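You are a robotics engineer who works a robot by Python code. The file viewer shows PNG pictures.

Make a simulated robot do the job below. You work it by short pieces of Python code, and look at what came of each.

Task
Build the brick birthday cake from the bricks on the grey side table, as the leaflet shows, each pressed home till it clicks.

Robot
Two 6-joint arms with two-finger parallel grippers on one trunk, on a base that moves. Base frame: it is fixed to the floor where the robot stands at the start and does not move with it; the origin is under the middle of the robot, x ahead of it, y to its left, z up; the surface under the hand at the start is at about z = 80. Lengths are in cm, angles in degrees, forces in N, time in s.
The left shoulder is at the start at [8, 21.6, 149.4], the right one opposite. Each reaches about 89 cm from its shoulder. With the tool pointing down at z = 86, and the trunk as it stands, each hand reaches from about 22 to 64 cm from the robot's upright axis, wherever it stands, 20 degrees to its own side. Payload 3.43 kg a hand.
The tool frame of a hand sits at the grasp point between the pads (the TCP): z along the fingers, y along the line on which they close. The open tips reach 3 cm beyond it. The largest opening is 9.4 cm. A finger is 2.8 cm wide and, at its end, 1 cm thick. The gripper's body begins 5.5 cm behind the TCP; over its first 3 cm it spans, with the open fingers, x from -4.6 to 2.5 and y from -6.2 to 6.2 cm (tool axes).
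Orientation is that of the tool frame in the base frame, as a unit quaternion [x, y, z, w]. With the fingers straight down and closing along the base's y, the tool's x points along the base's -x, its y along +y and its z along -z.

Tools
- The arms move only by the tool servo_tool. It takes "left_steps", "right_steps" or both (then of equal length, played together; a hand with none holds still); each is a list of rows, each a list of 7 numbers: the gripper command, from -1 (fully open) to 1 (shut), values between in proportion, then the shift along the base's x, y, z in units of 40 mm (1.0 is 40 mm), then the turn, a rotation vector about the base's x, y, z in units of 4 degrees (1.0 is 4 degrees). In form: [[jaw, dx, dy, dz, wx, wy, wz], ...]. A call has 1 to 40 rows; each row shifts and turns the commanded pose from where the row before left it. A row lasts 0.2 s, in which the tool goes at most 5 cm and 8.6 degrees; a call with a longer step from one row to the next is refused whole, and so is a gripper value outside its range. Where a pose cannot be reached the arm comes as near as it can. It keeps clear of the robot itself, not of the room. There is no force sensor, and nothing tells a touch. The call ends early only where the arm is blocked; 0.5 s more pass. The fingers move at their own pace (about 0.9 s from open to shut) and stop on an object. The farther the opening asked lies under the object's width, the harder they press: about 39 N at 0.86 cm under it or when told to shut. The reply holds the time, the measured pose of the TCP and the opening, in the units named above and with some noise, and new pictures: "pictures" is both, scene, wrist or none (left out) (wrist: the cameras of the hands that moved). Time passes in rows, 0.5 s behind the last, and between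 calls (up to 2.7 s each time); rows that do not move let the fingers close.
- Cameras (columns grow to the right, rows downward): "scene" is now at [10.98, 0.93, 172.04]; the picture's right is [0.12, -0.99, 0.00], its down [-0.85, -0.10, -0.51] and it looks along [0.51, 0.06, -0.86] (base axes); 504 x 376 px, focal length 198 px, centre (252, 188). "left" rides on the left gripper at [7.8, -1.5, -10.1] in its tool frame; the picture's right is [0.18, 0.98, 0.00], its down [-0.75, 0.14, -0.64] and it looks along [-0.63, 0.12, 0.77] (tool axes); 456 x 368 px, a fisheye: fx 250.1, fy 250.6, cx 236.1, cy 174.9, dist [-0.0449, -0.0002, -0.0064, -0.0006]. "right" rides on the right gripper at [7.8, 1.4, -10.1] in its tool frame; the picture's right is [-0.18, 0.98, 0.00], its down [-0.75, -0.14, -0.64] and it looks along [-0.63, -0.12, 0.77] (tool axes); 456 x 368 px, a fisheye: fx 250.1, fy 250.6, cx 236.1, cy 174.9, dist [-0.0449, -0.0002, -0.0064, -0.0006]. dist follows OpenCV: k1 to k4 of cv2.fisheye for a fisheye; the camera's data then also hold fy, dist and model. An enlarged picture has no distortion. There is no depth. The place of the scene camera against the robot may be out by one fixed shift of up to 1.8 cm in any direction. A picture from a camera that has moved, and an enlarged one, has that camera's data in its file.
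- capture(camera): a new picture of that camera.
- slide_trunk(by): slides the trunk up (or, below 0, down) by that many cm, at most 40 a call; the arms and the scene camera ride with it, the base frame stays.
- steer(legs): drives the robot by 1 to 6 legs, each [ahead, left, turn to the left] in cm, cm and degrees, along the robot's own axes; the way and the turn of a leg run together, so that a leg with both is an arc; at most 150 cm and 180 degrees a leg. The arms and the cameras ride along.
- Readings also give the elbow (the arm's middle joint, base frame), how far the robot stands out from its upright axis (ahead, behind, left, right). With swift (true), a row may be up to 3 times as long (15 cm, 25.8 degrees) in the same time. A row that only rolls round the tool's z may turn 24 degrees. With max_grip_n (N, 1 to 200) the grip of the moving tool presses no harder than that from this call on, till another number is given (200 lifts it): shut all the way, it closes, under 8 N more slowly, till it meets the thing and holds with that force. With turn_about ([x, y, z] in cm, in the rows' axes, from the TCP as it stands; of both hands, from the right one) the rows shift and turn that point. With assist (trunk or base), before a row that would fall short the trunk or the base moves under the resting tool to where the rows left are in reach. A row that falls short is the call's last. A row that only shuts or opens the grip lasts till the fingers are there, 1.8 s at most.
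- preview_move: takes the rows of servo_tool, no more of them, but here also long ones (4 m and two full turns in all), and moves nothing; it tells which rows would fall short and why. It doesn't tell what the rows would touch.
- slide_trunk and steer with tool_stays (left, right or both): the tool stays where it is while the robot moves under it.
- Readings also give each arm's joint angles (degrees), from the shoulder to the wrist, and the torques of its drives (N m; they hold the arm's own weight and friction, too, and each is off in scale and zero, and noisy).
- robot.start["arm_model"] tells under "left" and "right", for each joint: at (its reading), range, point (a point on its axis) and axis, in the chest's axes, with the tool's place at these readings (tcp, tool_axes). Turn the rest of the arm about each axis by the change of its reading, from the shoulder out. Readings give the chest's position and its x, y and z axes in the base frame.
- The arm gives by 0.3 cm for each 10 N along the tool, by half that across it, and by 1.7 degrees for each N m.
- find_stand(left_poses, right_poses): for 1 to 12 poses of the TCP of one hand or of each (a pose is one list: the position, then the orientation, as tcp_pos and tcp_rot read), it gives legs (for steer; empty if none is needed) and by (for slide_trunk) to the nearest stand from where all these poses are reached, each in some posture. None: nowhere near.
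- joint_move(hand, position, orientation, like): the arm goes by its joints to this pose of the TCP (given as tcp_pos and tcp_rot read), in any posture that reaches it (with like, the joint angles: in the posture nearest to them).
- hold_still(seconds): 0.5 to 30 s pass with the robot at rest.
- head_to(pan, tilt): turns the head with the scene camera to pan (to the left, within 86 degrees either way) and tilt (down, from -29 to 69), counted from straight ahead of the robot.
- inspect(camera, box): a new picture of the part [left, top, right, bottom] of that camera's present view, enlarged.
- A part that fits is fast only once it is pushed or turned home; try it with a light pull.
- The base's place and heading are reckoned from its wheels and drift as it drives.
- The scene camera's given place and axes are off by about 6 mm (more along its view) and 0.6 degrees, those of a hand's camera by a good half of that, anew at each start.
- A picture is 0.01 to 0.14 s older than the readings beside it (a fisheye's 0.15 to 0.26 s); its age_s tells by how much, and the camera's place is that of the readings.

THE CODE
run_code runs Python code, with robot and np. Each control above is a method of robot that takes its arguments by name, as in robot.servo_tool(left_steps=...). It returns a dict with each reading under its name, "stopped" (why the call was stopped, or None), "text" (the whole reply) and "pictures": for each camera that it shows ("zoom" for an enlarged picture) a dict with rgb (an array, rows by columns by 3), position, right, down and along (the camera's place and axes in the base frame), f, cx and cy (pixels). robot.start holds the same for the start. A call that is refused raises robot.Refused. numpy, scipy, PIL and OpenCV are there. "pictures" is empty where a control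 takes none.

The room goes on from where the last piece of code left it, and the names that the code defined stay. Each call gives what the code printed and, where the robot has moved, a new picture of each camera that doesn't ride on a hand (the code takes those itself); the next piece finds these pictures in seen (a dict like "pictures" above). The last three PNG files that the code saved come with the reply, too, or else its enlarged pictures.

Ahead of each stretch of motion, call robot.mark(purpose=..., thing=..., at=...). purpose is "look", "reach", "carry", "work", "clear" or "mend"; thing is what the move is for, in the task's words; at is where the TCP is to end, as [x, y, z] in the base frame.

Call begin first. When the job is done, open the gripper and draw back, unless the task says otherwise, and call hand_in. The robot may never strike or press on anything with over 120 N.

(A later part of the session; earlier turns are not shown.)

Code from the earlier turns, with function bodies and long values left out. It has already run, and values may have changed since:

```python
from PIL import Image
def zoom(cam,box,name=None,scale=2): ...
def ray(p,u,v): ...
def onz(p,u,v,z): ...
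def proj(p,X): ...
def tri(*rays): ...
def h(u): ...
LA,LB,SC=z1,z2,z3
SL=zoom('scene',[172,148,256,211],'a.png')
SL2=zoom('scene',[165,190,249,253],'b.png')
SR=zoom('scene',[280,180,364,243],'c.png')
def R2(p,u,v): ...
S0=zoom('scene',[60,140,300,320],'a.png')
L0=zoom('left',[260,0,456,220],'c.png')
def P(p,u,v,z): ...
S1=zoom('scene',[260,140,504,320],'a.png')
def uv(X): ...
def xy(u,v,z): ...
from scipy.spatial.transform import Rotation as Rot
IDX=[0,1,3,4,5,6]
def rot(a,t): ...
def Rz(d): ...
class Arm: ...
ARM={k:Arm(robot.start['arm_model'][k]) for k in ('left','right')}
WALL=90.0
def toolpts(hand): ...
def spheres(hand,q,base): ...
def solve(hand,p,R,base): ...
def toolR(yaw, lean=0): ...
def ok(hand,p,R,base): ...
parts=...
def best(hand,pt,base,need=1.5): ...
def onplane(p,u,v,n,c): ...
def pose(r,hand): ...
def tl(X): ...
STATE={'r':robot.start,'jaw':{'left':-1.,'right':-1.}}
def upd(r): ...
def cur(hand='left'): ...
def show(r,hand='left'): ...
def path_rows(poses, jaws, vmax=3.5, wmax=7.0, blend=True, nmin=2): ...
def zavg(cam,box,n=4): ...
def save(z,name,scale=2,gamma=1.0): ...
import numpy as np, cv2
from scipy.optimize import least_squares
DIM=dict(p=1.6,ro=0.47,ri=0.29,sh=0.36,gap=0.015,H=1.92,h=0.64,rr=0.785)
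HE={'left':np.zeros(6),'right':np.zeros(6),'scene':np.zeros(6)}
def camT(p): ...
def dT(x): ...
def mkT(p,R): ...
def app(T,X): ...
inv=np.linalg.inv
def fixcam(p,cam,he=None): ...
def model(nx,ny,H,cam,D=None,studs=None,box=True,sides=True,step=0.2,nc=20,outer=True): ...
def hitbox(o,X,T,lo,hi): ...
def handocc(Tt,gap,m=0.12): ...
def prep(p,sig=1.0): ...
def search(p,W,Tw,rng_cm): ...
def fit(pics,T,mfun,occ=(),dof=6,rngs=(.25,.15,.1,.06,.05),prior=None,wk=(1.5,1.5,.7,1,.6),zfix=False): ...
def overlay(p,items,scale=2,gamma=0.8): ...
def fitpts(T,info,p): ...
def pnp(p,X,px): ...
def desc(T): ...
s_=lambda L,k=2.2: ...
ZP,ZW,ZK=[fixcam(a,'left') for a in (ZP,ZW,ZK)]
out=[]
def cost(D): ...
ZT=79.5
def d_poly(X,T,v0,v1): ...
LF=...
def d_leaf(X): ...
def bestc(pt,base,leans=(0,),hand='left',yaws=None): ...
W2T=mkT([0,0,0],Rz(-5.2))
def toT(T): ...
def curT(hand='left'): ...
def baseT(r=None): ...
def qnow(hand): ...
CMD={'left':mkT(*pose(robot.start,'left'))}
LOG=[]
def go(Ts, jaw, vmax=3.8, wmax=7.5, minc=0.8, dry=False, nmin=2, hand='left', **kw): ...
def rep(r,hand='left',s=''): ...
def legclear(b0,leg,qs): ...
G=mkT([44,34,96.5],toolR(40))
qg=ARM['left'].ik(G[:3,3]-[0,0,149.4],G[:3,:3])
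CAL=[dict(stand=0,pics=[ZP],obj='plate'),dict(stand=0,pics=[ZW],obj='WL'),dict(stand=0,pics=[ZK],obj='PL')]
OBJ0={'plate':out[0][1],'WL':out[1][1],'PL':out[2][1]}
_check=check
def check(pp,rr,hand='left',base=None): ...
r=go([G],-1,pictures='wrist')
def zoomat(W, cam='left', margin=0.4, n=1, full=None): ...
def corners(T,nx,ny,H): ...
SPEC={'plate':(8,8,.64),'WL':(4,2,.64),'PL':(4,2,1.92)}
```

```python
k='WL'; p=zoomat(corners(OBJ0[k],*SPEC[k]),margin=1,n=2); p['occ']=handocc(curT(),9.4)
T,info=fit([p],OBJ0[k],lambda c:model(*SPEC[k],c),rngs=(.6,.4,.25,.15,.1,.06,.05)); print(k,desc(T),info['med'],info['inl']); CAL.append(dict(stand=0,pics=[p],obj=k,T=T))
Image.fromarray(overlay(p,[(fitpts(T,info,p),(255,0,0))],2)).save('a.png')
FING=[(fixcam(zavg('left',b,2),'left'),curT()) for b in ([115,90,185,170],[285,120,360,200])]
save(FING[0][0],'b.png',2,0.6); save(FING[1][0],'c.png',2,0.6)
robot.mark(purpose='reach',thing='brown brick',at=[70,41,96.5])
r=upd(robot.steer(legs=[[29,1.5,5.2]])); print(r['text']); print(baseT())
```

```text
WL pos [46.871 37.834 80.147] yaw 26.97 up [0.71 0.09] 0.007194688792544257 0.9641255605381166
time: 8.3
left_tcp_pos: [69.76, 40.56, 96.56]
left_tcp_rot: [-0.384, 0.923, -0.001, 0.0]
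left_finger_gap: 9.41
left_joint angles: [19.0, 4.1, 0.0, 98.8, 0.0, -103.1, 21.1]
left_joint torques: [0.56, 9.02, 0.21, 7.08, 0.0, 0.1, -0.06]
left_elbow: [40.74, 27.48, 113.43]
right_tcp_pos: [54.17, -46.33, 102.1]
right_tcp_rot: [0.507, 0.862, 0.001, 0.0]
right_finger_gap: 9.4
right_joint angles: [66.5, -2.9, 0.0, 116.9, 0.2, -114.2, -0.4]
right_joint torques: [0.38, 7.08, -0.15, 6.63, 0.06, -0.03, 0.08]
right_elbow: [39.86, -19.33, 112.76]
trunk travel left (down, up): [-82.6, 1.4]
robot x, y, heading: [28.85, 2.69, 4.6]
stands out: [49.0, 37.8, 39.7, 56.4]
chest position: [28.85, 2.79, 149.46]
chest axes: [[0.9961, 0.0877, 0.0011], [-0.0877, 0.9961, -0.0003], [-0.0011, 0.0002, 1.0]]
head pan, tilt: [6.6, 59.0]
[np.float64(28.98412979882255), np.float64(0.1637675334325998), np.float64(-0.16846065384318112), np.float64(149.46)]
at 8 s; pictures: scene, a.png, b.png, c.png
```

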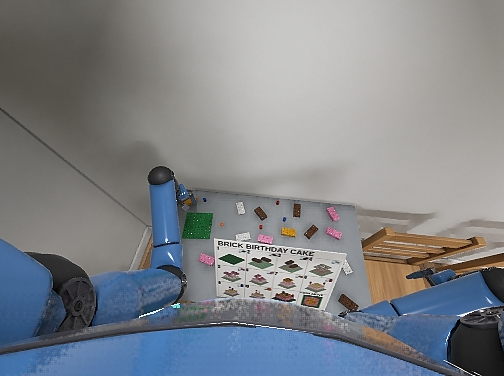

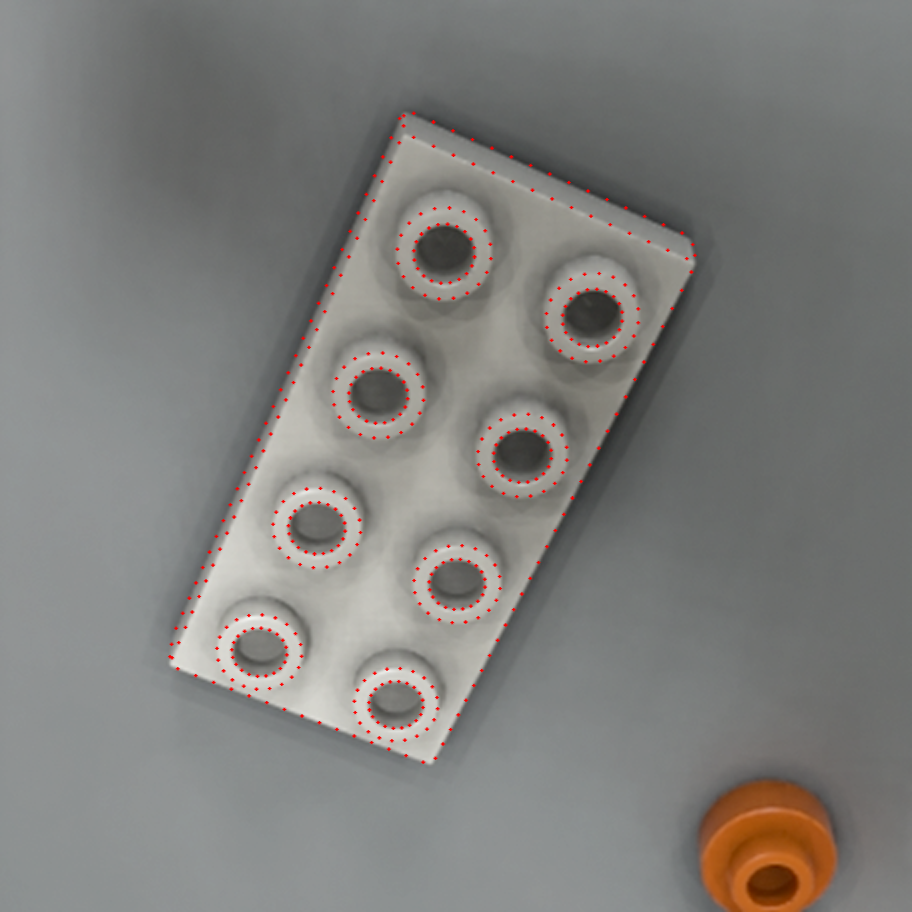

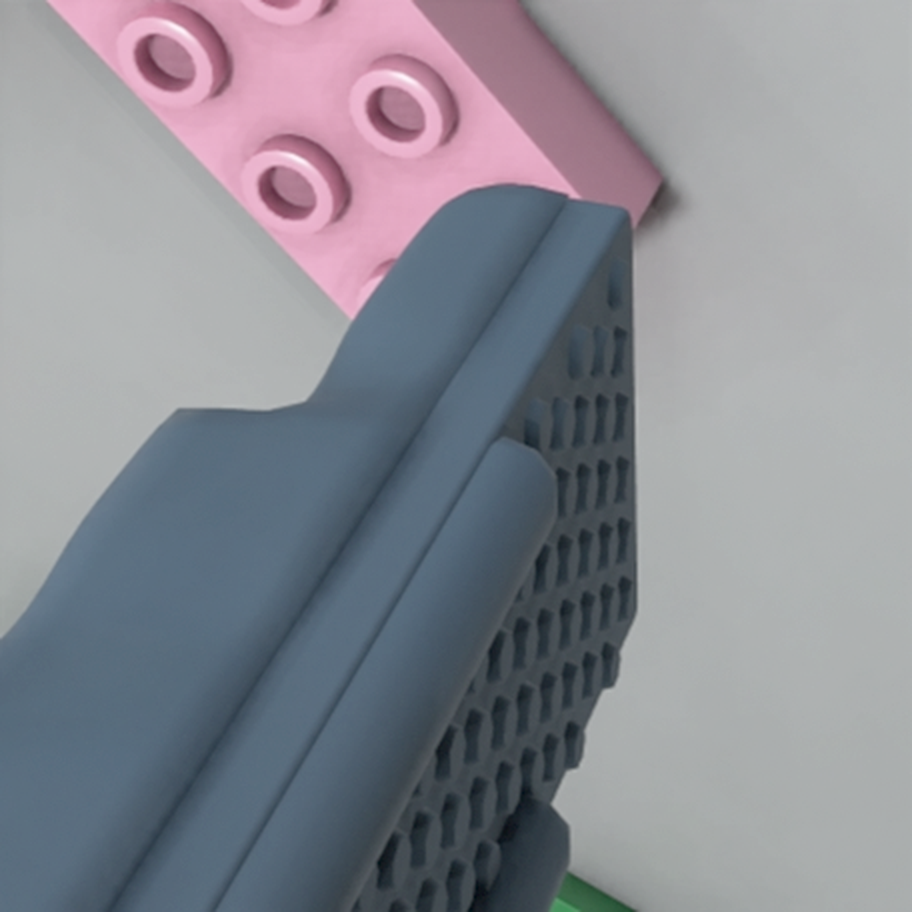

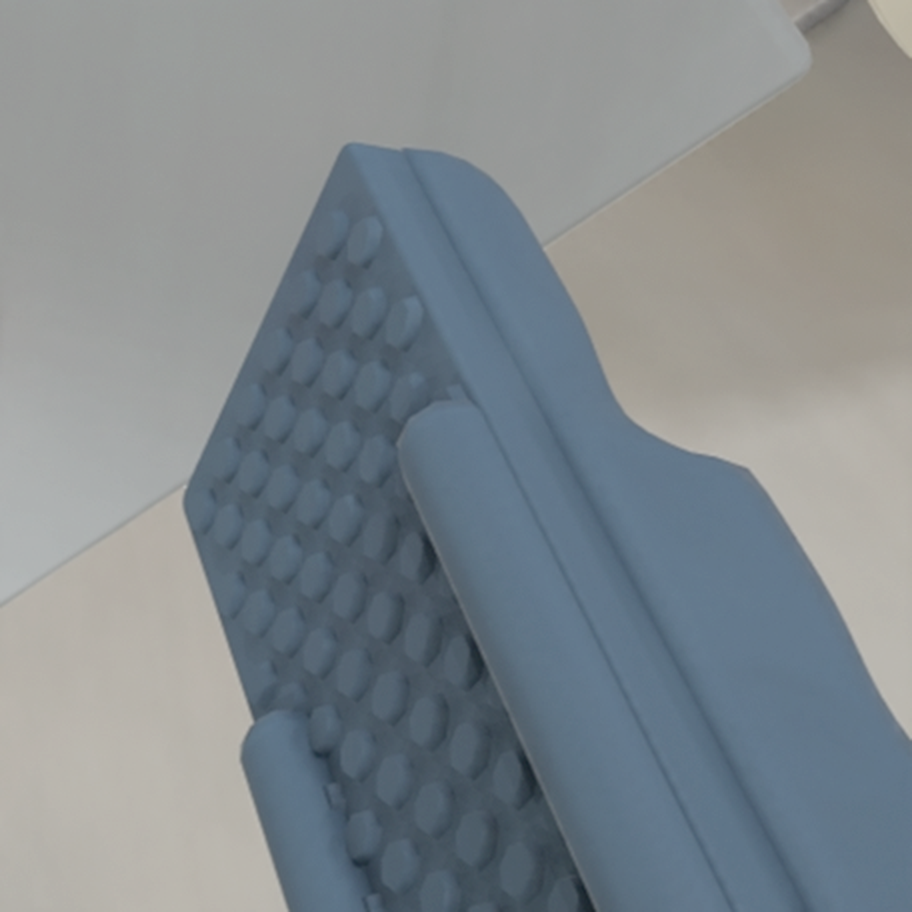

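```python
CMD['left']=curT()
SA=fixcam(zavg('scene',[180,188,280,263],2),'scene'); SB=fixcam(zavg('scene',[266,192,366,267],2),'scene')
save(SA,'a.png');save(SB,'b.png')
f=robot.capture(camera='left')['pictures']['left']; save(f,'c.png')
k='plate'; p=zoomat(corners(OBJ0[k],*SPEC[k]),margin=1,n=2,full=f); p['occ']=handocc(curT(),9.4); PP1=p
T,info=fit([p],OBJ0[k],lambda c:model(*SPEC[k],c),rngs=(.6,.4,.25,.15,.1,.06,.05)); print(k,desc(T),info['med'],info['inl'])
```

```text
plate pos [68.027 36.724 80.327] yaw 9.22 up [0.49 0.31] 0.010856139038833337 0.8218641114982579
at 8 s; pictures: a.png, b.png, c.png
```

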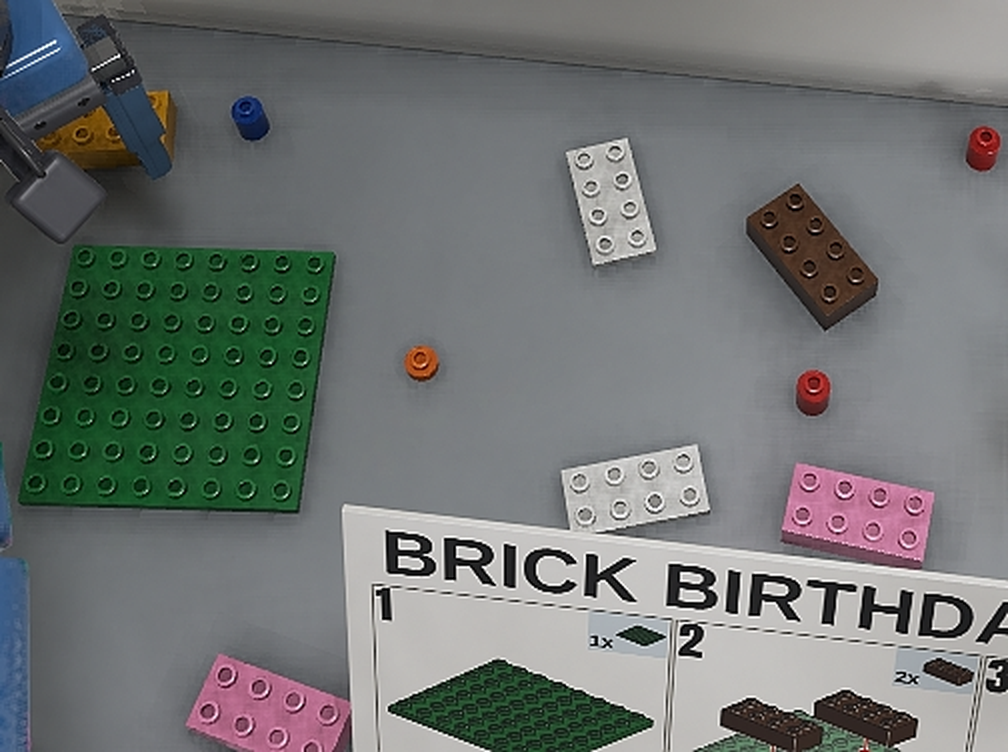

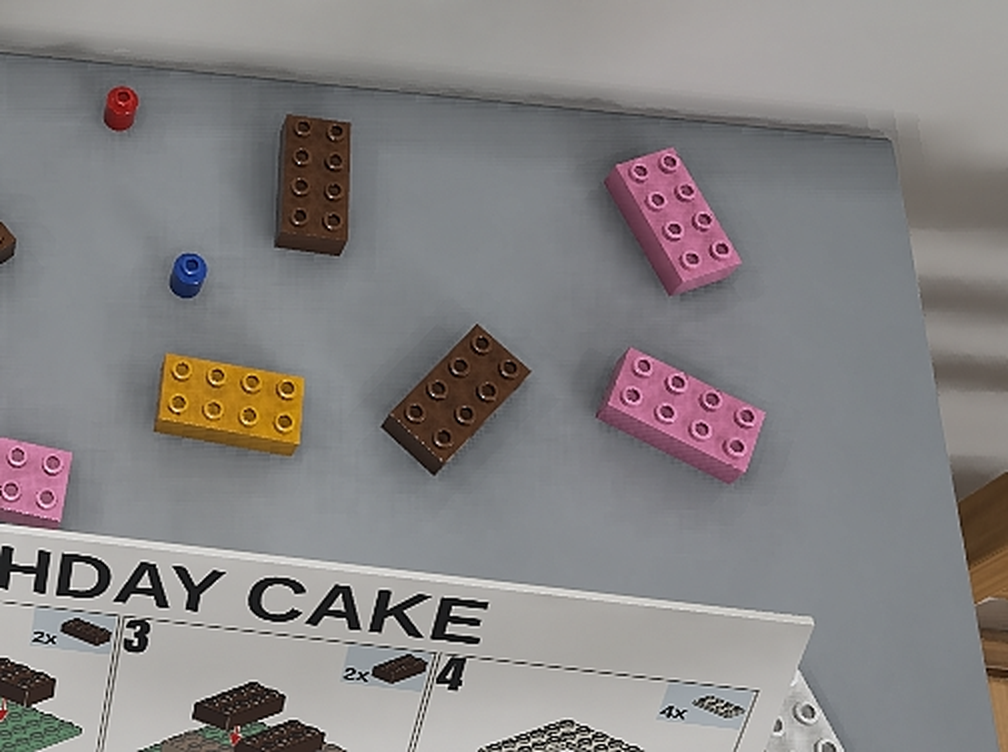

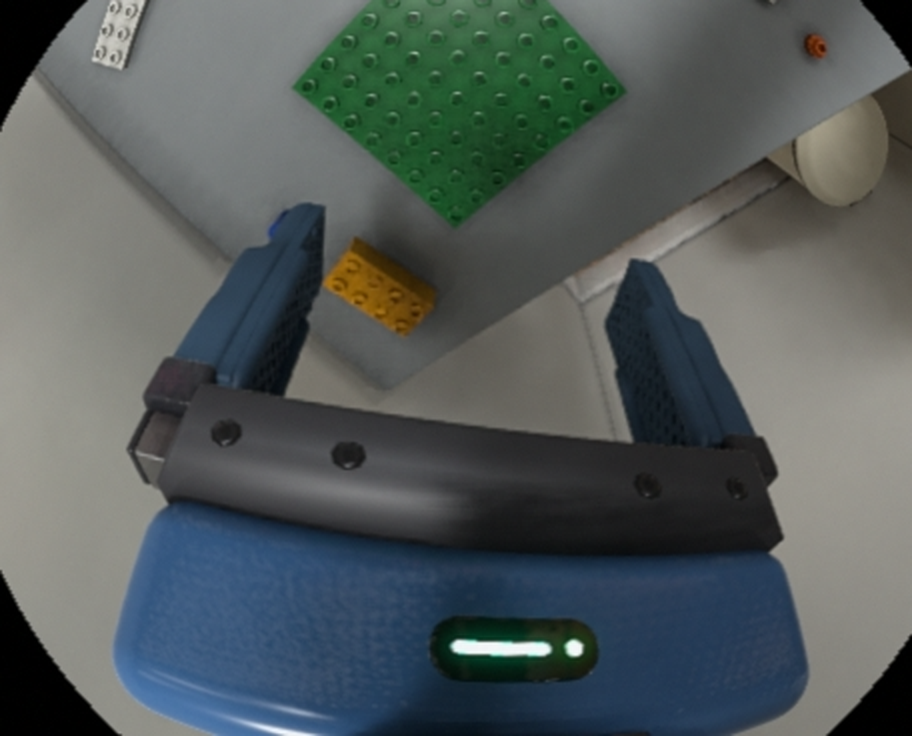

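```python
Image.fromarray(overlay(PP1,[(fitpts(T,info,PP1),(255,0,0))],2)).save('a.png')
KIND={'B':(4,2,1.92),'P':(4,2,1.92),'O':(4,2,1.92),'W':(4,2,.64),'r':(1,1,1.92),'b':(1,1,1.92),'f':(1,1,.64)}
spec=lambda k:(8,8,.64) if k=='plate' else KIND[k[0]]
def init2(p,k,a,b):
    zt=ZT+spec(k)[2]; A=P(p,*a,zt+.4);B=P(p,*b,zt+.4); d=B-A
    ang=np.degrees(np.arctan2(d[1],d[0])); c=(A+B)/2; c[2]=zt; return c,ang
# two diagonal corner studs each, and the sign of the diagonal
INI={'WB':(SA,(605,244),(584,160),(637,237),(615,153)),'B1':(SA,(829,292),(768,218),(856,274),(795,201)),'WH':(SA,(585,515),(689,495),(579,481),(683,462)),'PH':(SA,(802,515),(908,538),(809,481),(914,503)),
'B2':(SB,(298,217),(302,128),(332,220),(336,131)),'OH':(SB,(177,403),(283,422),(181,369),(287,388)),'B4':(SB,(413,412),(481,343),(443,437),(509,368)),'PA':(SB,(691,259),(640,172),(721,249),(668,161)),'PB':(SB,(631,395),(736,446),(643,366),(746,415))}
REC=[]
def addrec(p,k,T,info,stand,grp): REC.append(dict(p=p,k=k,T=T,obs=[o[1:6] for o in info['obs'] if o[0] is p][0],stand=stand,grp=grp))
ov={id(SA):[],id(SB):[]}
for k,(p,a,b,c,d) in INI.items():
    zt=ZT+spec(k)[2]; Q=np.array([P(p,*x,zt+.4) for x in(a,b,c,d)]); dd=Q[1]-Q[0]+Q[3]-Q[2]
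    T=mkT([*Q.mean(0)[:2],zt],Rz(np.degrees(np.arctan2(dd[1],dd[0]))))
    T,info=fit([p],T,lambda c:model(*spec(k),c),dof=-3,rngs=(.2,.15,.1)); print(k,desc(T),round(info['med'],3)); addrec(p,k,T,info,1,'s1'); ov[id(p)].append((fitpts(T,info,p),(255,0,0)))
for k,(p,a) in {'rH':(SA,(814,380)),'rB':(SB,(122,95)),'bH':(SB,(191,264)),'bL':(SA,(246,106)),'fH':(SA,(420,358))}.items():
    zt=ZT+spec(k)[2]; T=mkT([*P(p,*a,zt+.4)[:2],zt],np.eye(3)); T,info=fit([p],T,lambda c:model(*spec(k),c),dof=2,rngs=(.15,.1)); print(k,desc(T)); addrec(p,k,T,info,1,'s1'); ov[id(p)].append((fitpts(T,info,p),(255,255,0)))
Ts=pnp(SA,[[-6.375,-6.375,0],[-6.375,6.375,0],[6.375,6.375,0],[6.375,-6.375,0]],s_([[299,508],[20,500],[74,244],[335,251]],2))
Q=np.array([P(SA,*x,ZT+.64) for x in [[299,508],[20,500],[74,244],[335,251]]]); print(Q,desc(Ts))
T=mkT(Q.mean(0),Rz(9.5)); T,info=fit([SA],T,lambda c:model(8,8,.64,c),dof=4,rngs=(.2,.15,.1)); print(desc(T),info['med']); addrec(SA,'plate',T,info,1,'s1'); ov[id(SA)].append((fitpts(T,info,SA),(255,0,0)))
Image.fromarray(overlay(SA,ov[id(SA)])).save('b.png');Image.fromarray(overlay(SB,ov[id(SB)])).save('c.png')
```

```text
WB pos [80.878 19.186 80.14 ] yaw 26.19 up [0. 0.] 0.072
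B1 pos [79.759  8.575 81.42 ] yaw 48.02 up [0. 0.] 0.068
WH pos [66.588 14.669 80.14 ] yaw -68.19 up [0. 0.] 0.067
PH pos [67.309  4.238 81.42 ] yaw -91.04 up [0. 0.] 0.071
B2 pos [85.209 -9.008 81.42 ] yaw 4.15 up [0. 0.] 0.065
OH pos [72.989 -6.17  81.42 ] yaw -88.34 up [0. 0.] 0.054
B4 pos [ 75.412 -16.634  81.42 ] yaw -35.81 up [0. 0.] 0.064
PA pos [ 86.783 -26.663  81.42 ] yaw 30.27 up [0. 0.] 0.067
PB pos [ 76.738 -27.099  81.42 ] yaw -107.87 up [0. 0.] 0.078
rH pos [72.853  7.264 81.42 ] yaw 0.00 up [0. 0.]
rB pos [87.497  1.054 81.42 ] yaw 0.00 up [0. 0.]
bH pos [79.102 -3.43  81.42 ] yaw 0.00 up [0. 0.]
bL pos [81.558 38.505 81.42 ] yaw 0.00 up [0. 0.]
fH pos [70.712 26.235 80.14 ] yaw 0.00 up [0. 0.]
[[62.597 29.775 80.14 ]
 [60.318 42.692 80.14 ]
 [73.15  45.001 80.14 ]
 [75.435 32.049 80.14 ]] pos [67.163 36.546 82.472] yaw 10.27 up [ 0.59 -0.63]
pos [67.088 36.611 82.528] yaw 9.84 up [0. 0.] 0.04941161425643391
at 8 s; pictures: a.png, b.png, c.png
```

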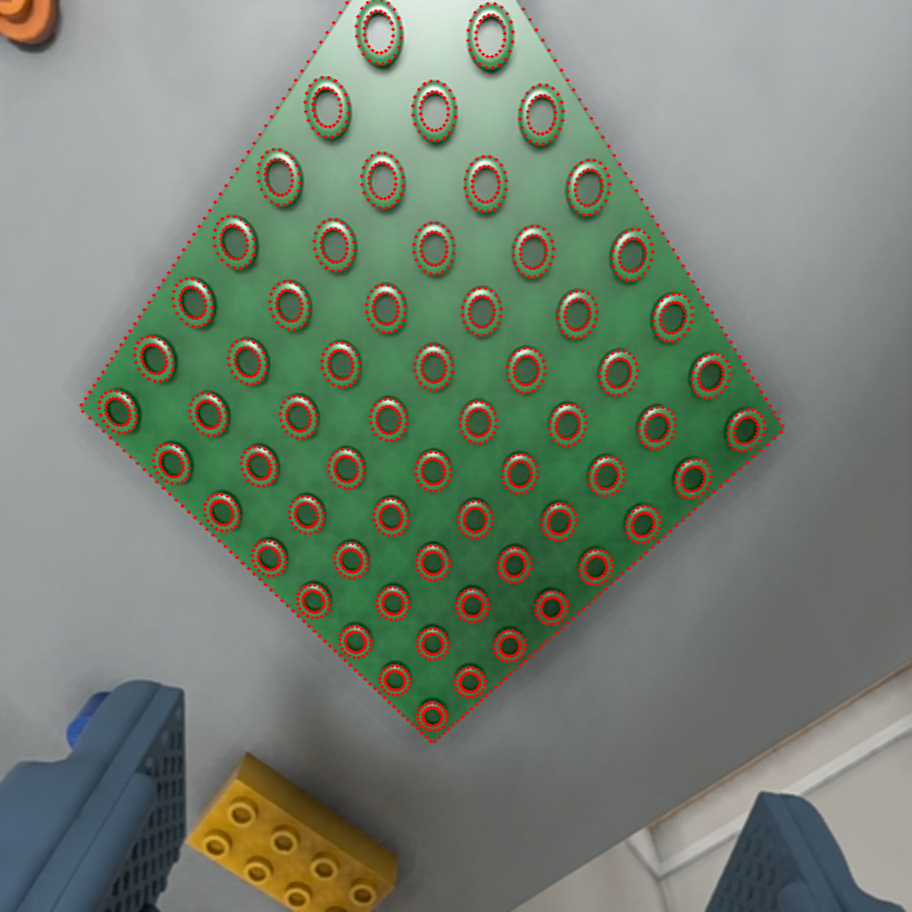

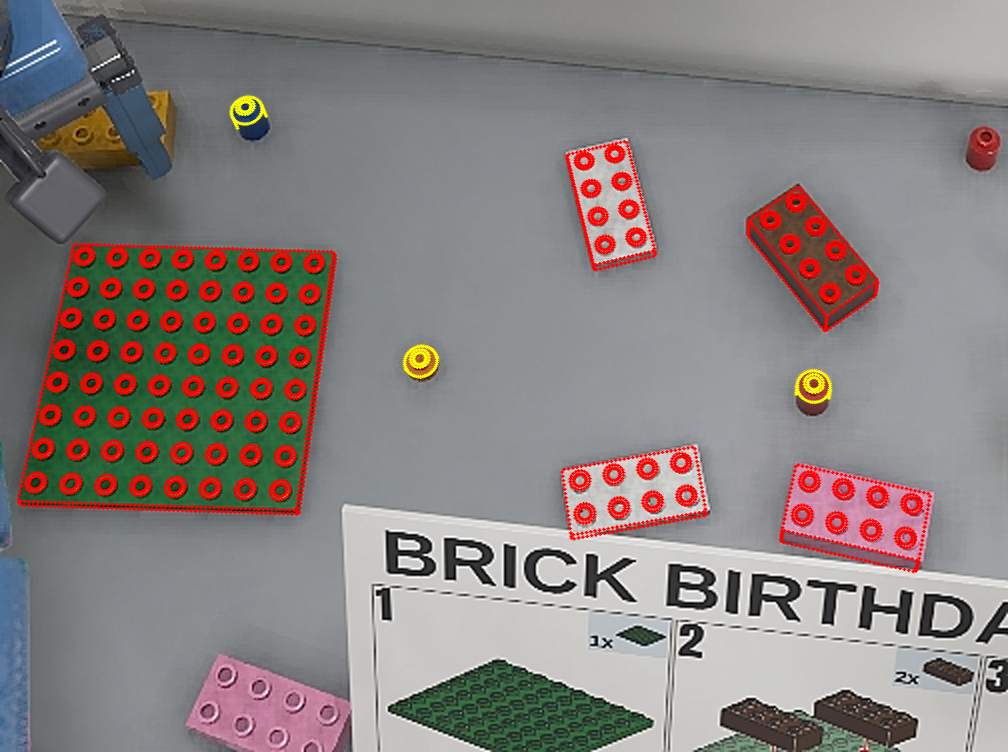

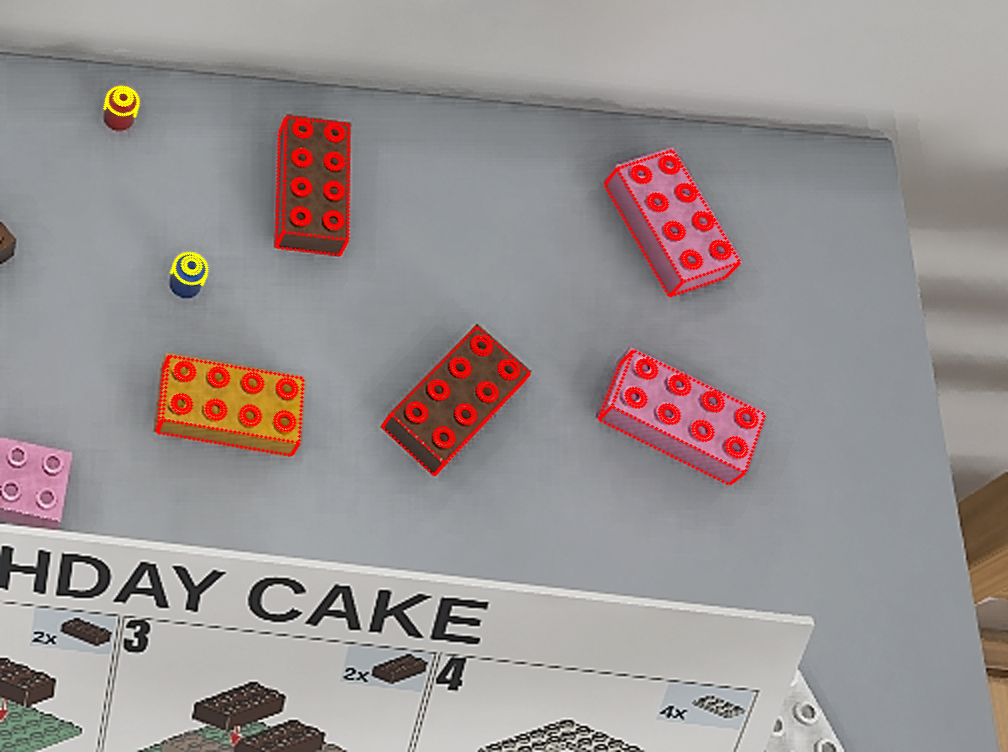

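```python
def refit(p,k,T,stand,grp,dof=6,rngs=(.15,.1,.06,.05)):
    T,info=fit([p],T,lambda c:model(*spec(k),c),dof=dof,rngs=rngs); addrec(p,k,T,info,stand,grp); return T,info
for (p,T,_),k in zip(out,('plate','WL','PL')): refit(p,k,T,0,'a0')
for c in CAL[3:]: refit(c['pics'][0],c['obj'],c['T'],0,'a1')
T,_=fit([PP1],OBJ0['plate'],lambda c:model(8,8,.64,c),rngs=(.6,.4,.25,.15)); refit(PP1,'plate',T,1,'a2')
# stand-0 scene pictures
for p,k,pts in [(SL,'PL',[(482,680),(371,655),(494,645),(385,621)]),(SL2,'WL',[(231,341),(208,238),(270,327),(247,227)]),(SR,'WR',[(556,268),(491,176),(589,255),(523,163)]),(SR,'B3',[(641,567),(525,499),(657,533),(541,468)]),(SC,'PA',[(790,309),(752,252),(809,302),(771,245)]),(SC,'B2',[(513,299),(512,243),(537,299),(536,244)]),(SC,'WB',[(112,327),(92,273),(137,321),(116,267)])]:
    p=fixcam(p,'scene'); zt=ZT+spec(k)[2]+2.2; Q=np.array([P(p,*x,zt+.4) for x in pts]); dd=Q[1]-Q[0]+Q[3]-Q[2]
    T,info=refit(p,k,mkT([*Q.mean(0)[:2],zt],Rz(np.degrees(np.arctan2(dd[1],dd[0])))),0,'s0',dof=-3,rngs=(.2,.15,.1)); print(k,desc(T),round(info['med'],3))
FC=[(FING[0],(630,207),1,-1),(FING[0],(637,612),-1,-1),(FING[1],(347,142),1,1),(FING[1],(183,497),-1,1)]
STAND={0:np.zeros(6),1:np.zeros(6)}
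def flipto(T,Tr):
    best=None
    for a in(0,90,180,270):
        d=np.trace((T[:3,:3]@Rz(a)).T@Tr[:3,:3])
        if best is None or d>best[0]: best=(d,a)
    return best[1]
def BA(recs,verbose=True,sub=60):
    global ZT
    keys=sorted({r['k'] for r in recs}); grps=sorted({r['grp'] for r in recs}); sts=sorted({r['stand'] for r in recs}-{0})
    o0={}
    for k in keys:
        T=OBJ.get(k)
        if T is None: T=[r['T'] for r in recs if r['k']==k][0]
        o0[k]=[T[0,3],T[1,3],np.degrees(np.arctan2(T[1,0],T[0,0]))]
    data=[]
    for r in recs:
        X,m,n,w,sc=r['obs']; i=np.where(w>0)[0]; i=i[np.linspace(0,len(i)-1,min(len(i),sub*2)).astype(int)]
        a=0 if spec(r['k'])[0]==1 else flipto(mkT([0,0,0],Rz(o0[r['k']][2])),r['T']); data.append((r,X[i]@Rz(a).T,m[i],n[i],w[i],sc))
    x0=np.r_[HE['left'],HE['scene'],ZT,1.35,4.75,np.concatenate([STAND.get(s,np.zeros(6)) for s in sts]),np.concatenate([o0[k] for k in keys]),np.zeros(6*len(grps))]
    iS=15;iO=iS+6*len(sts);iG=iO+3*len(keys)
    def oT(x,k):
        a=x[iO+3*keys.index(k):][:3]; return mkT([a[0],a[1],x[12]+spec(k)[2]],Rz(a[2]))
    def res(x,det=False):
        R=[];dd=[]
        for r,X,m,n,w,sc in data:
            p=r['p']; he=x[:6] if p['cam']=='left' else x[6:12]; g=x[iG+6*grps.index(r['grp']):][:6]
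            S=np.eye(4) if r['stand']==0 else dT(x[iS+6*sts.index(r['stand']):][:6])
            C=S@p['T0']@dT(g)@dT(he); c=app(inv(C)@oT(x,r['k']),X); px=np.c_[c[:,0]/c[:,2]*p['f']+p['cx'],c[:,1]/c[:,2]*p['f']+p['cy']]
            e=((px-m)*n).sum(1)/sc; s=.02 if p['cam']=='left' else .06; e2=w*e/s; R.append(np.sign(e2)*np.sqrt(np.log1p(e2**2))); dd.append((r['k'],r['grp'],round(float(np.median(abs(e))),3)))
        if det: return dd
        for (p,Tt),a,sx,sy in FC:
            q=fixcam(p,'left',x[:6]); R.append((proj(q,app(Tt,np.array([[sx*x[13],sy*x[14],3.]])))[0]-[h(a[0]),h(a[1])])/4)
        R+=[x[:3]/.35,x[3:6]/.006,x[6:9]/1.3,x[9:12]/.012,[(x[13]-1.37)/.05,(x[14]-4.75)/.06]]
        for j,s in enumerate(sts): R.append(x[iS+6*j:][:6]/[1,1,.05,.0005,.0005,.01])
        for j,k in enumerate(keys): R.append([(x[iO+3*j+2]-o0[k][2])/30])
        R.append((x[iG:].reshape(-1,6)/[.02,.02,.02,.001,.001,.001]).ravel())
        return np.concatenate(R)
    s=least_squares(res,x0,x_scale='jac',max_nfev=40); x=s.x
    cov=np.linalg.pinv(s.jac.T@s.jac); sd=np.sqrt(np.diag(cov))
    HE['left']=x[:6].copy();HE['scene']=x[6:12].copy();ZT=x[12]
    for j,st_ in enumerate(sts): STAND[st_]=x[iS+6*j:][:6].copy()
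    for k in keys: OBJ[k]=oT(x,k)
    if verbose:
        print('left',x[:3],np.degrees(x[3:6]),'sd',sd[:3],np.degrees(sd[3:6])); print('scene',x[6:9],np.degrees(x[9:12])); print('ZT',ZT,sd[12],'finger',x[13:15]); print({s_:np.r_[STAND[s_][:3],np.degrees(STAND[s_][3:])] for s_ in sts}); print(res(x,True))
OBJ={}
BA(REC)
# refresh the scene correspondences with the calibrated camera
def refresh():
    for r in REC:
        if r['p']['cam']=='scene':
            p=fixcam(r['p'],'scene'); k=r['k']; T=inv(dT(STAND[r['stand']]))@OBJ[k]
            T,info=fit([p],T,lambda c:model(*spec(k),c),dof=-3 if spec(k)[0]>1 else 2,rngs=(.15,.1)); r.update(p=p,T=T,obs=info['obs'][0][1:6])
refresh(); BA(REC)
for k,T in OBJ.items(): print(k,desc(W2T@T))
```

```text
PL pos [52.601 27.755 83.62 ] yaw 83.12 up [0. 0.] 0.018
WL pos [45.892 37.996 82.34 ] yaw 27.54 up [0. 0.] 0.031
WR pos [ 62.563 -30.559  82.34 ] yaw 30.77 up [0. 0.] 0.033
B3 pos [ 48.478 -31.135  83.62 ] yaw 62.24 up [0. 0.] 0.017
PA pos [ 85.54  -25.066  83.62 ] yaw 30.65 up [0. 0.] 0.072
B2 pos [83.832 -7.949 83.62 ] yaw 2.90 up [0. 0.] 0.079
WB pos [79.532 19.466 82.34 ] yaw 26.61 up [0. 0.] 0.083
left [-0.018  0.214 -0.107] [-0.4   -0.066 -0.326] sd [0.039 0.036 0.114] [0.053 0.138 0.152]
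scene [-0.231  0.736  2.263] [0.351 0.188 0.395]
ZT 79.8313267674795 0.10621335472686858 finger [1.355 4.748]
{1: array([-0.138, -0.239, -0.056, -0.008,  0.027,  0.377])}
[('WB', 's1', 0.029), ('B1', 's1', 0.031), ('WH', 's1', 0.05), ('PH', 's1', 0.035), ('B2', 's1', 0.032), ('OH', 's1', 0.027), ('B4', 's1', 0.033), ('PA', 's1', 0.031), ('PB', 's1', 0.03), ('rH', 's1', 0.013), ('rB', 's1', 0.028), ('bH', 's1', 0.012), ('bL', 's1', 0.014), ('fH', 's1', 0.02), ('plate', 's1', 0.049), ('plate', 'a0', 0.007), ('WL', 'a0', 0.005), ('PL', 'a0', 0.006), ('plate', 'a1', 0.013), ('PL', 'a1', 0.004), ('WL', 'a1', 0.007), ('plate', 'a2', 0.011), ('PL', 's0', 0.014), ('WL', 's0', 0.03), ('WR', 's0', 0.034), ('B3', 's0', 0.016), ('PA', 's0', 0.068), ('B2', 's0', 0.081), ('WB', 's0', 0.087)]
left [-0.02   0.212 -0.109] [-0.405 -0.059 -0.33 ] sd [0.039 0.036 0.113] [0.053 0.138 0.152]
scene [-0.261  0.763  2.308] [0.37  0.192 0.371]
ZT 79.83427104772711 0.10619220158424325 finger [1.355 4.748]
{1: array([-0.143, -0.228, -0.057, -0.007,  0.026,  0.371])}
[('WB', 's1', 0.024), ('B1', 's1', 0.021), ('WH', 's1', 0.045), ('PH', 's1', 0.028), ('B2', 's1', 0.029), ('OH', 's1', 0.025), ('B4', 's1', 0.024), ('PA', 's1', 0.034), ('PB', 's1', 0.027), ('rH', 's1', 0.013), ('rB', 's1', 0.025), ('bH', 's1', 0.012), ('bL', 's1', 0.015), ('fH', 's1', 0.019), ('plate', 's1', 0.055), ('plate', 'a0', 0.007), ('WL', 'a0', 0.005), ('PL', 'a0', 0.006), ('plate', 'a1', 0.013), ('PL', 'a1', 0.004), ('WL', 'a1', 0.007), ('plate', 'a2', 0.011), ('PL', 's0', 0.014), ('WL', 's0', 0.03), ('WR', 's0', 0.038), ('B3', 's0', 0.017), ('PA', 's0', 0.079), ('B2', 's0', 0.092), ('WB', 's0', 0.079)]
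B1 pos [80.085  1.812 81.754] yaw 42.52 up [0. 0.]
B2 pos [ 83.745 -15.719  81.754] yaw -2.50 up [0. 0.]
B3 pos [ 46.19  -35.234  81.754] yaw 56.43 up [0. 0.]
B4 pos [ 73.566 -22.205  81.754] yaw -40.94 up [0. 0.]
OH pos [ 72.132 -11.801  81.754] yaw -94.42 up [0. 0.]
PA pos [ 83.737 -32.941  81.754] yaw 24.76 up [0. 0.]
PB pos [ 73.945 -32.37   81.754] yaw -113.21 up [0. 0.]
PH pos [67.572 -1.392 81.754] yaw -96.27 up [0. 0.]
PL pos [56.056 22.794 81.754] yaw -102.63 up [0. 0.]
WB pos [82.137 11.952 80.474] yaw 20.87 up [0. 0.]
WH pos [67.808  8.791 80.474] yaw -72.45 up [0. 0.]
WL pos [50.401 33.597 80.474] yaw 21.95 up [0. 0.]
WR pos [ 60.277 -36.086  80.474] yaw 24.90 up [0. 0.]
bH pos [78.273 -9.773 81.754] yaw -4.81 up [0. 0.]
bL pos [84.427 30.608 81.754] yaw -5.54 up [0. 0.]
fH pos [72.818 19.679 80.474] yaw -35.66 up [0. 0.]
plate pos [71.019 30.799 80.474] yaw 4.60 up [0. 0.]
rB pos [86.822 -6.187 81.754] yaw -3.70 up [0. 0.]
rH pos [73.18   1.131 81.754] yaw -5.47 up [0. 0.]
at 8 s; pictures: none, as the robot has not moved
```

```python
T0map=mkT([0,0,0],Rz(-5.2)); 
W2T=T0map@dT(STAND[1])
def RT(p,cam,stand,u,v):
    q=fixcam(p,cam); o,d=ray(q,h(u),h(v)); M=T0map@dT(STAND[stand]); return app(M,o[None])[0],M[:3,:3]@d
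def PT(p,cam,stand,u,v,z):
    o,d=RT(p,cam,stand,u,v); return o+d*(z-o[2])/d[2]
print('top left',tri(RT(SA,'scene',1,343,505),RT(SL,'scene',0,509,260),RT(LA,'left',0,418,858)))
print('top right',tri(RT(SB,'scene',1,812,617),RT(SC,'scene',0,849,368)))
print('near left',PT(LA,'left',0,623,386,ZT+.3),'base back',PT(LA,'left',0,679,701,ZT+.2))
print('far edge',PT(SA,'scene',1,500,58,ZT),PT(SB,'scene',1,890,139,ZT),PT(SB,'scene',1,300,82,ZT),PT(LB,'left',0,560,890,ZT))
print('near edge',PT(SR,'scene',0,846,690,ZT),PT(L0,'left',0,346,373,ZT))
print('baseboard',PT(S1,'scene',0,940,318,0),PT(L0,'left',0,300,686,0),PT(PP1,'left',1,648,828,0))
print('corner',tri(RT(L0,'left',0,316,706),RT(PP1,'left',1,659,878)))
def plane(p,cam,st,a,b):
    o,d1=RT(p,cam,st,*a);_,d2=RT(p,cam,st,*b); n=np.cross(d1,d2); n/=np.linalg.norm(n); return n,n@o
pl=[plane(L0,'left',0,(316,706),(512,910)),plane(S0,'scene',0,(363,265),(95,0))]
ww=zoom('left',[270,125,330,225],'a.png'); w4=zoom('scene',[0,95,160,245],'b.png'); w5=zoom('left',[10,30,200,200],'c.png')
```

```text
top left (array([ 58.218,  15.926, 106.315]), [0.0681499269168422, 0.04106924709879643, 0.10344285487939361])
top right (array([ 58.233, -26.186, 106.173]), [0.00034096849916621827, 0.00034096849917150457])
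near left [42.923 15.774 80.134] base back [62.21  15.746 80.034]
far edge [89.87  18.842 79.834] [ 89.976 -44.729  79.834] [ 89.921 -15.348  79.834] [89.801 45.058 79.834]
near edge [ 40.149 -44.611  79.834] [40.243 44.903 79.834]
baseboard [  88.358 -215.451    0.   ] [88.843 96.202  0.   ] [89.37  95.383  0.   ]
corner (array([90.573, 97.535,  9.654]), [0.5771930870298728, 0.577193087029858])
at 8 s; pictures: a.png, b.png, c.png
```

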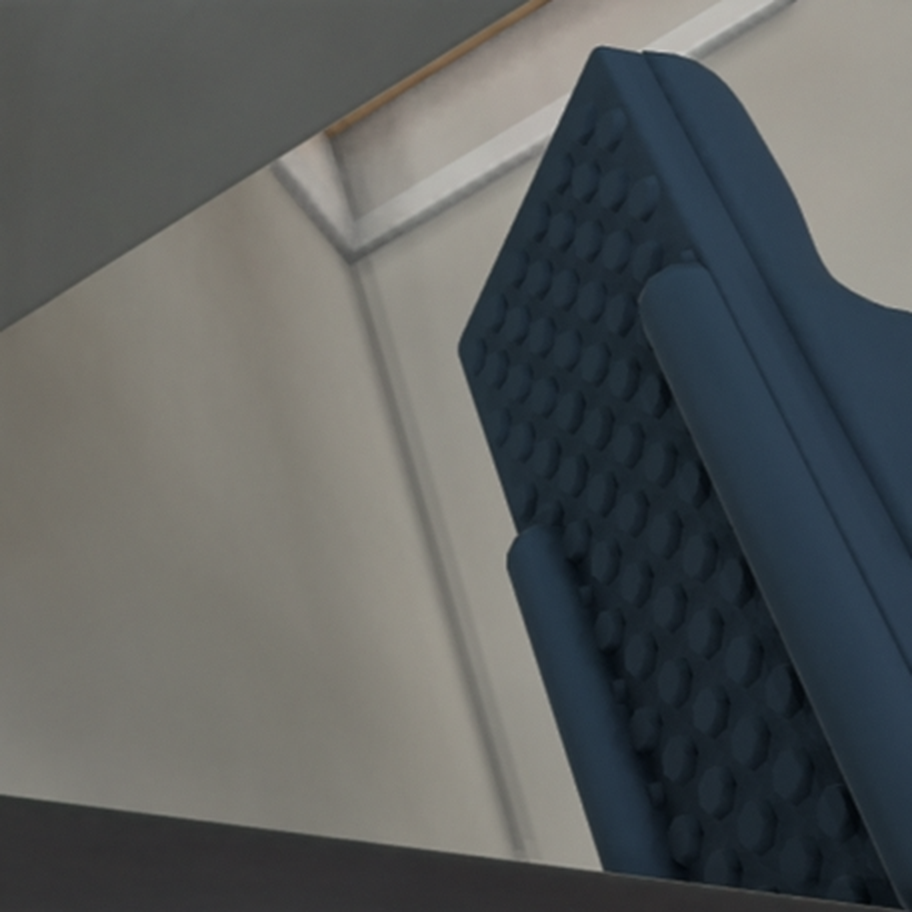

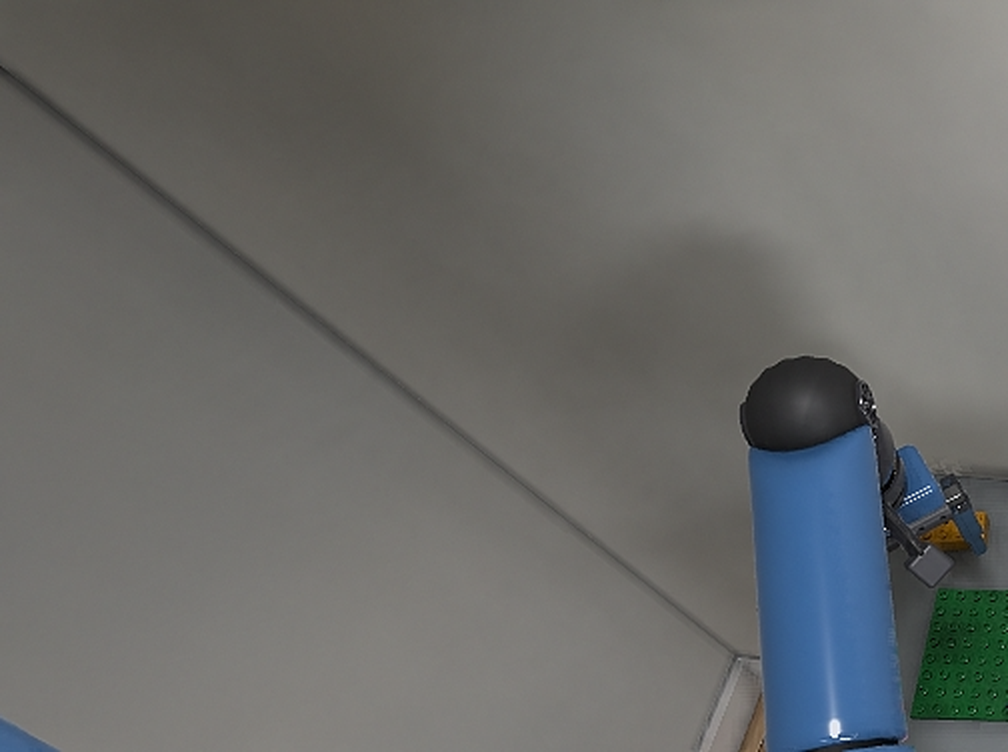

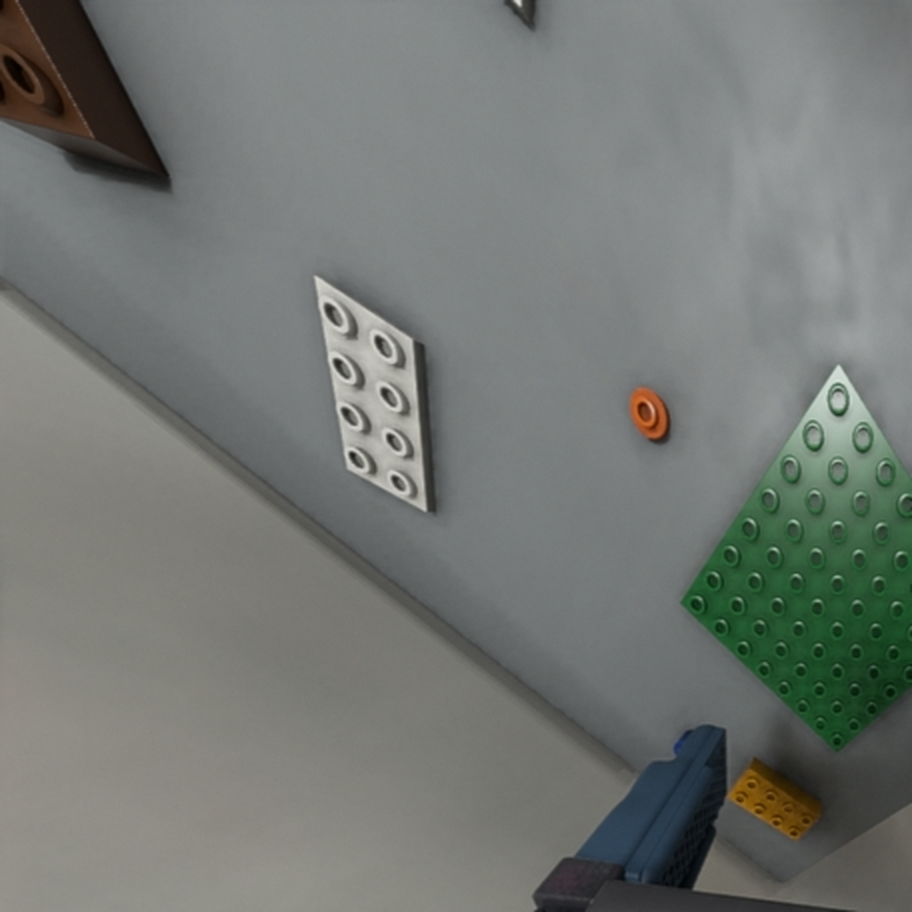

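```python
WALL=90.4
LF.update(slab=np.array([[42.6,80],[58.1,106.4],[58.7,106.1],[43.2,79.8]]),sup=np.array([[43.3,79.8],[55.4,100.8],[61.2,79.8]]),v0=-26.3,v1=16.0)
ff=fixcam(f,'left'); Tt=curT()
for nm,a,x in [('rail l',(195,385),2.5),('rail r',(765,452),2.5),('rail l2',(160,495),2.5),('rail r2',(783,540),2.5),('blue l',(115,655),2.3),('blue r',(808,690),2.3),('carr l',(128,447),1.3),('carr r',(778,470),1.3)]:
    X=onplane(ff,h(a[0]),h(a[1]),Tt[:3,0],Tt[:3,3]@Tt[:3,0]+x); print(nm,app(inv(Tt),X[None])[0])
w=fixcam(zavg('scene',[110,160,250,310],1),'scene')
S=spheres('left',qnow('left'),baseT()); Wd=app(inv(W2T),S[:,:3]); im=cv2.resize(w['rgb'],None,fx=2,fy=2,interpolation=cv2.INTER_CUBIC)
for a,X,rr_ in zip(proj(w,Wd),Wd,S[:,3]):
    cv2.circle(im,(int(a[0]*2),int(a[1]*2)),int(2*rr_*w['f']/((X-w['position'])@w['along'])),(255,255,0),1)
Image.fromarray(im).save('a.png')
w=zoom('scene',[160,175,215,220],'b.png')
```

```text
rail l [ 2.5   -4.692 -5.678]
rail r [ 2.5    4.901 -5.61 ]
rail l2 [ 2.5   -4.467 -7.622]
rail r2 [ 2.5    4.508 -7.483]
blue l [ 2.3   -4.523 -9.876]
blue r [  2.3     4.439 -10.136]
carr l [ 1.3   -6.131 -6.305]
carr r [ 1.3    6.533 -5.058]
at 8 s; pictures: a.png, b.png
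```

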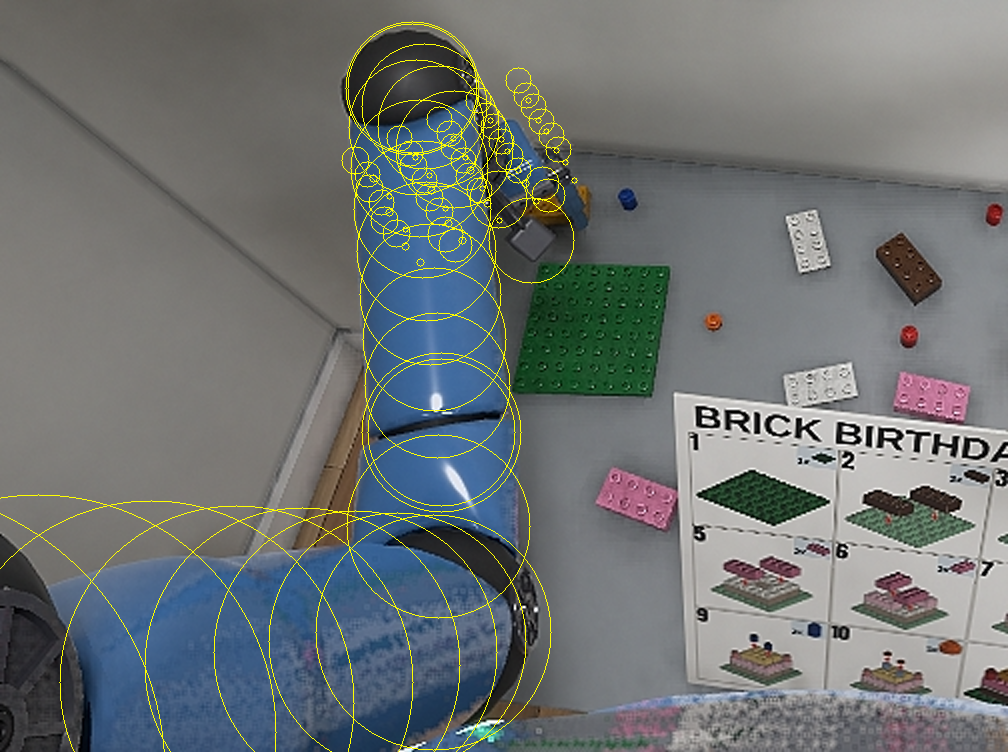

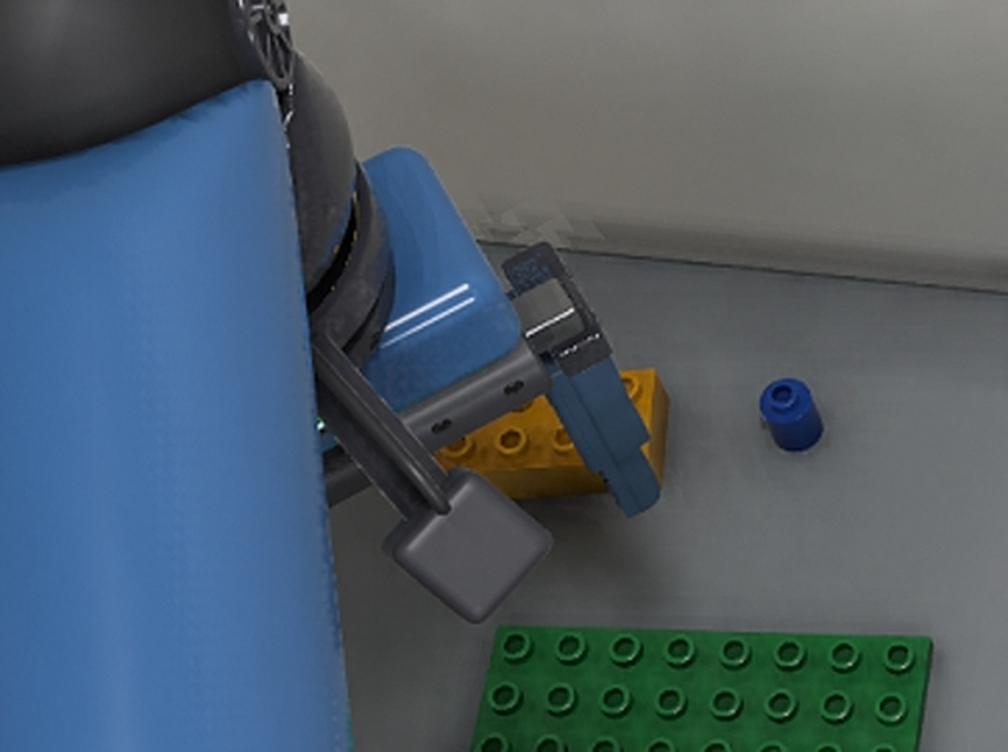

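```python
def toolpts(hand,gap=6.0):
    s=-1 if hand=='left' else 1
    L=[[x,y,z,0.4] for x in(-4.3,-1,2.2) for y in(-4.5,-2.2,0,2.2,4.5) for z in(-5.9,-8.5,-11.5)]
    L+=[[0,0,z,4.2] for z in(-16,-18.5,-20.5)]+[[0,0,-13.5,3.8]]
    L+=[[8.5,1.6*s,-11,2.2],[5.5,1.*s,-13,1.5]]
    L+=[[x,y*(gap/2+1.0),z,.8] for x in(-1.2,1.2) for y in(-1,1) for z in(-6.5,-4,-1,1)]
    return np.array(L)
TP={k:toolpts(k,9.4 if k=='right' else 7) for k in('left','right')}
MAP={k:T0map@T for k,T in OBJ.items()}
Tq=fit([fixcam(w5,'left')],inv(W2T)@MAP['WB'],lambda c:model(4,2,.64,c)); print('WB check',desc(W2T@Tq[0]))
jw=lambda gap:1-2*gap/9.4
def yawof(T): return np.degrees(np.arctan2(T[1,0],T[0,0]))
def graspT(Tb,k,yaw_rel=0,off=0.,tip=0.6,lean=0,offy=0.):
    # tool pose for a part at Tb; the lowest point of the tips is tip above the part's underside
    H=spec(k)[2]; R=toolR(yaw_rel,lean); e=Rz(yaw_rel)
    tipc=np.array([0,0,-H+tip+1.4*abs(np.sin(np.radians(lean)))])+e@[off,offy,0]
    return Tb@mkT(tipc-3*R[:,2],R)
def up(T,d): T=T.copy(); T[2,3]+=d; return T
def W(k): return inv(W2T)@MAP[k]
G=graspT(W('B1'),'B1'); Hv=up(G,3.8)
for T in (G,Hv): TT=toT(T); print(TT[:3,3],solve('left',TT[:3,3],TT[:3,:3],baseT()))
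mid=mkT(app(inv(W2T),np.array([[78,17,93.]]))[0],G[:3,:3])
rows=go([mid,Hv],jw(5.8),dry=True); print(robot.preview_move(left_steps=rows)['text'])
```

```text
WB check pos [82.109 11.926 80.456] yaw 21.07 up [-0.72  0.49]
[80.085  1.812 83.434] (array([-24.909,  25.91 ,  43.737,   0.009, -69.664,  67.222]), np.float64(25.736547256958616), np.float64(1.5119076351721858))
[80.086  1.812 87.234] (array([-24.908,  22.242,  57.022,   0.008, -79.282,  67.222]), np.float64(35.71797367857454), np.float64(1.3915582713953363))
rows 11 jointmargin [13. 14. 15. 17. 18. 20. 23. 26. 29. 33. 36.] clear [8.5 7.  5.6 4.1 2.7 1.5 0.5 0.2 0.3 0.9 1.4]
every row is in reach
at 8 s; pictures: scene
```

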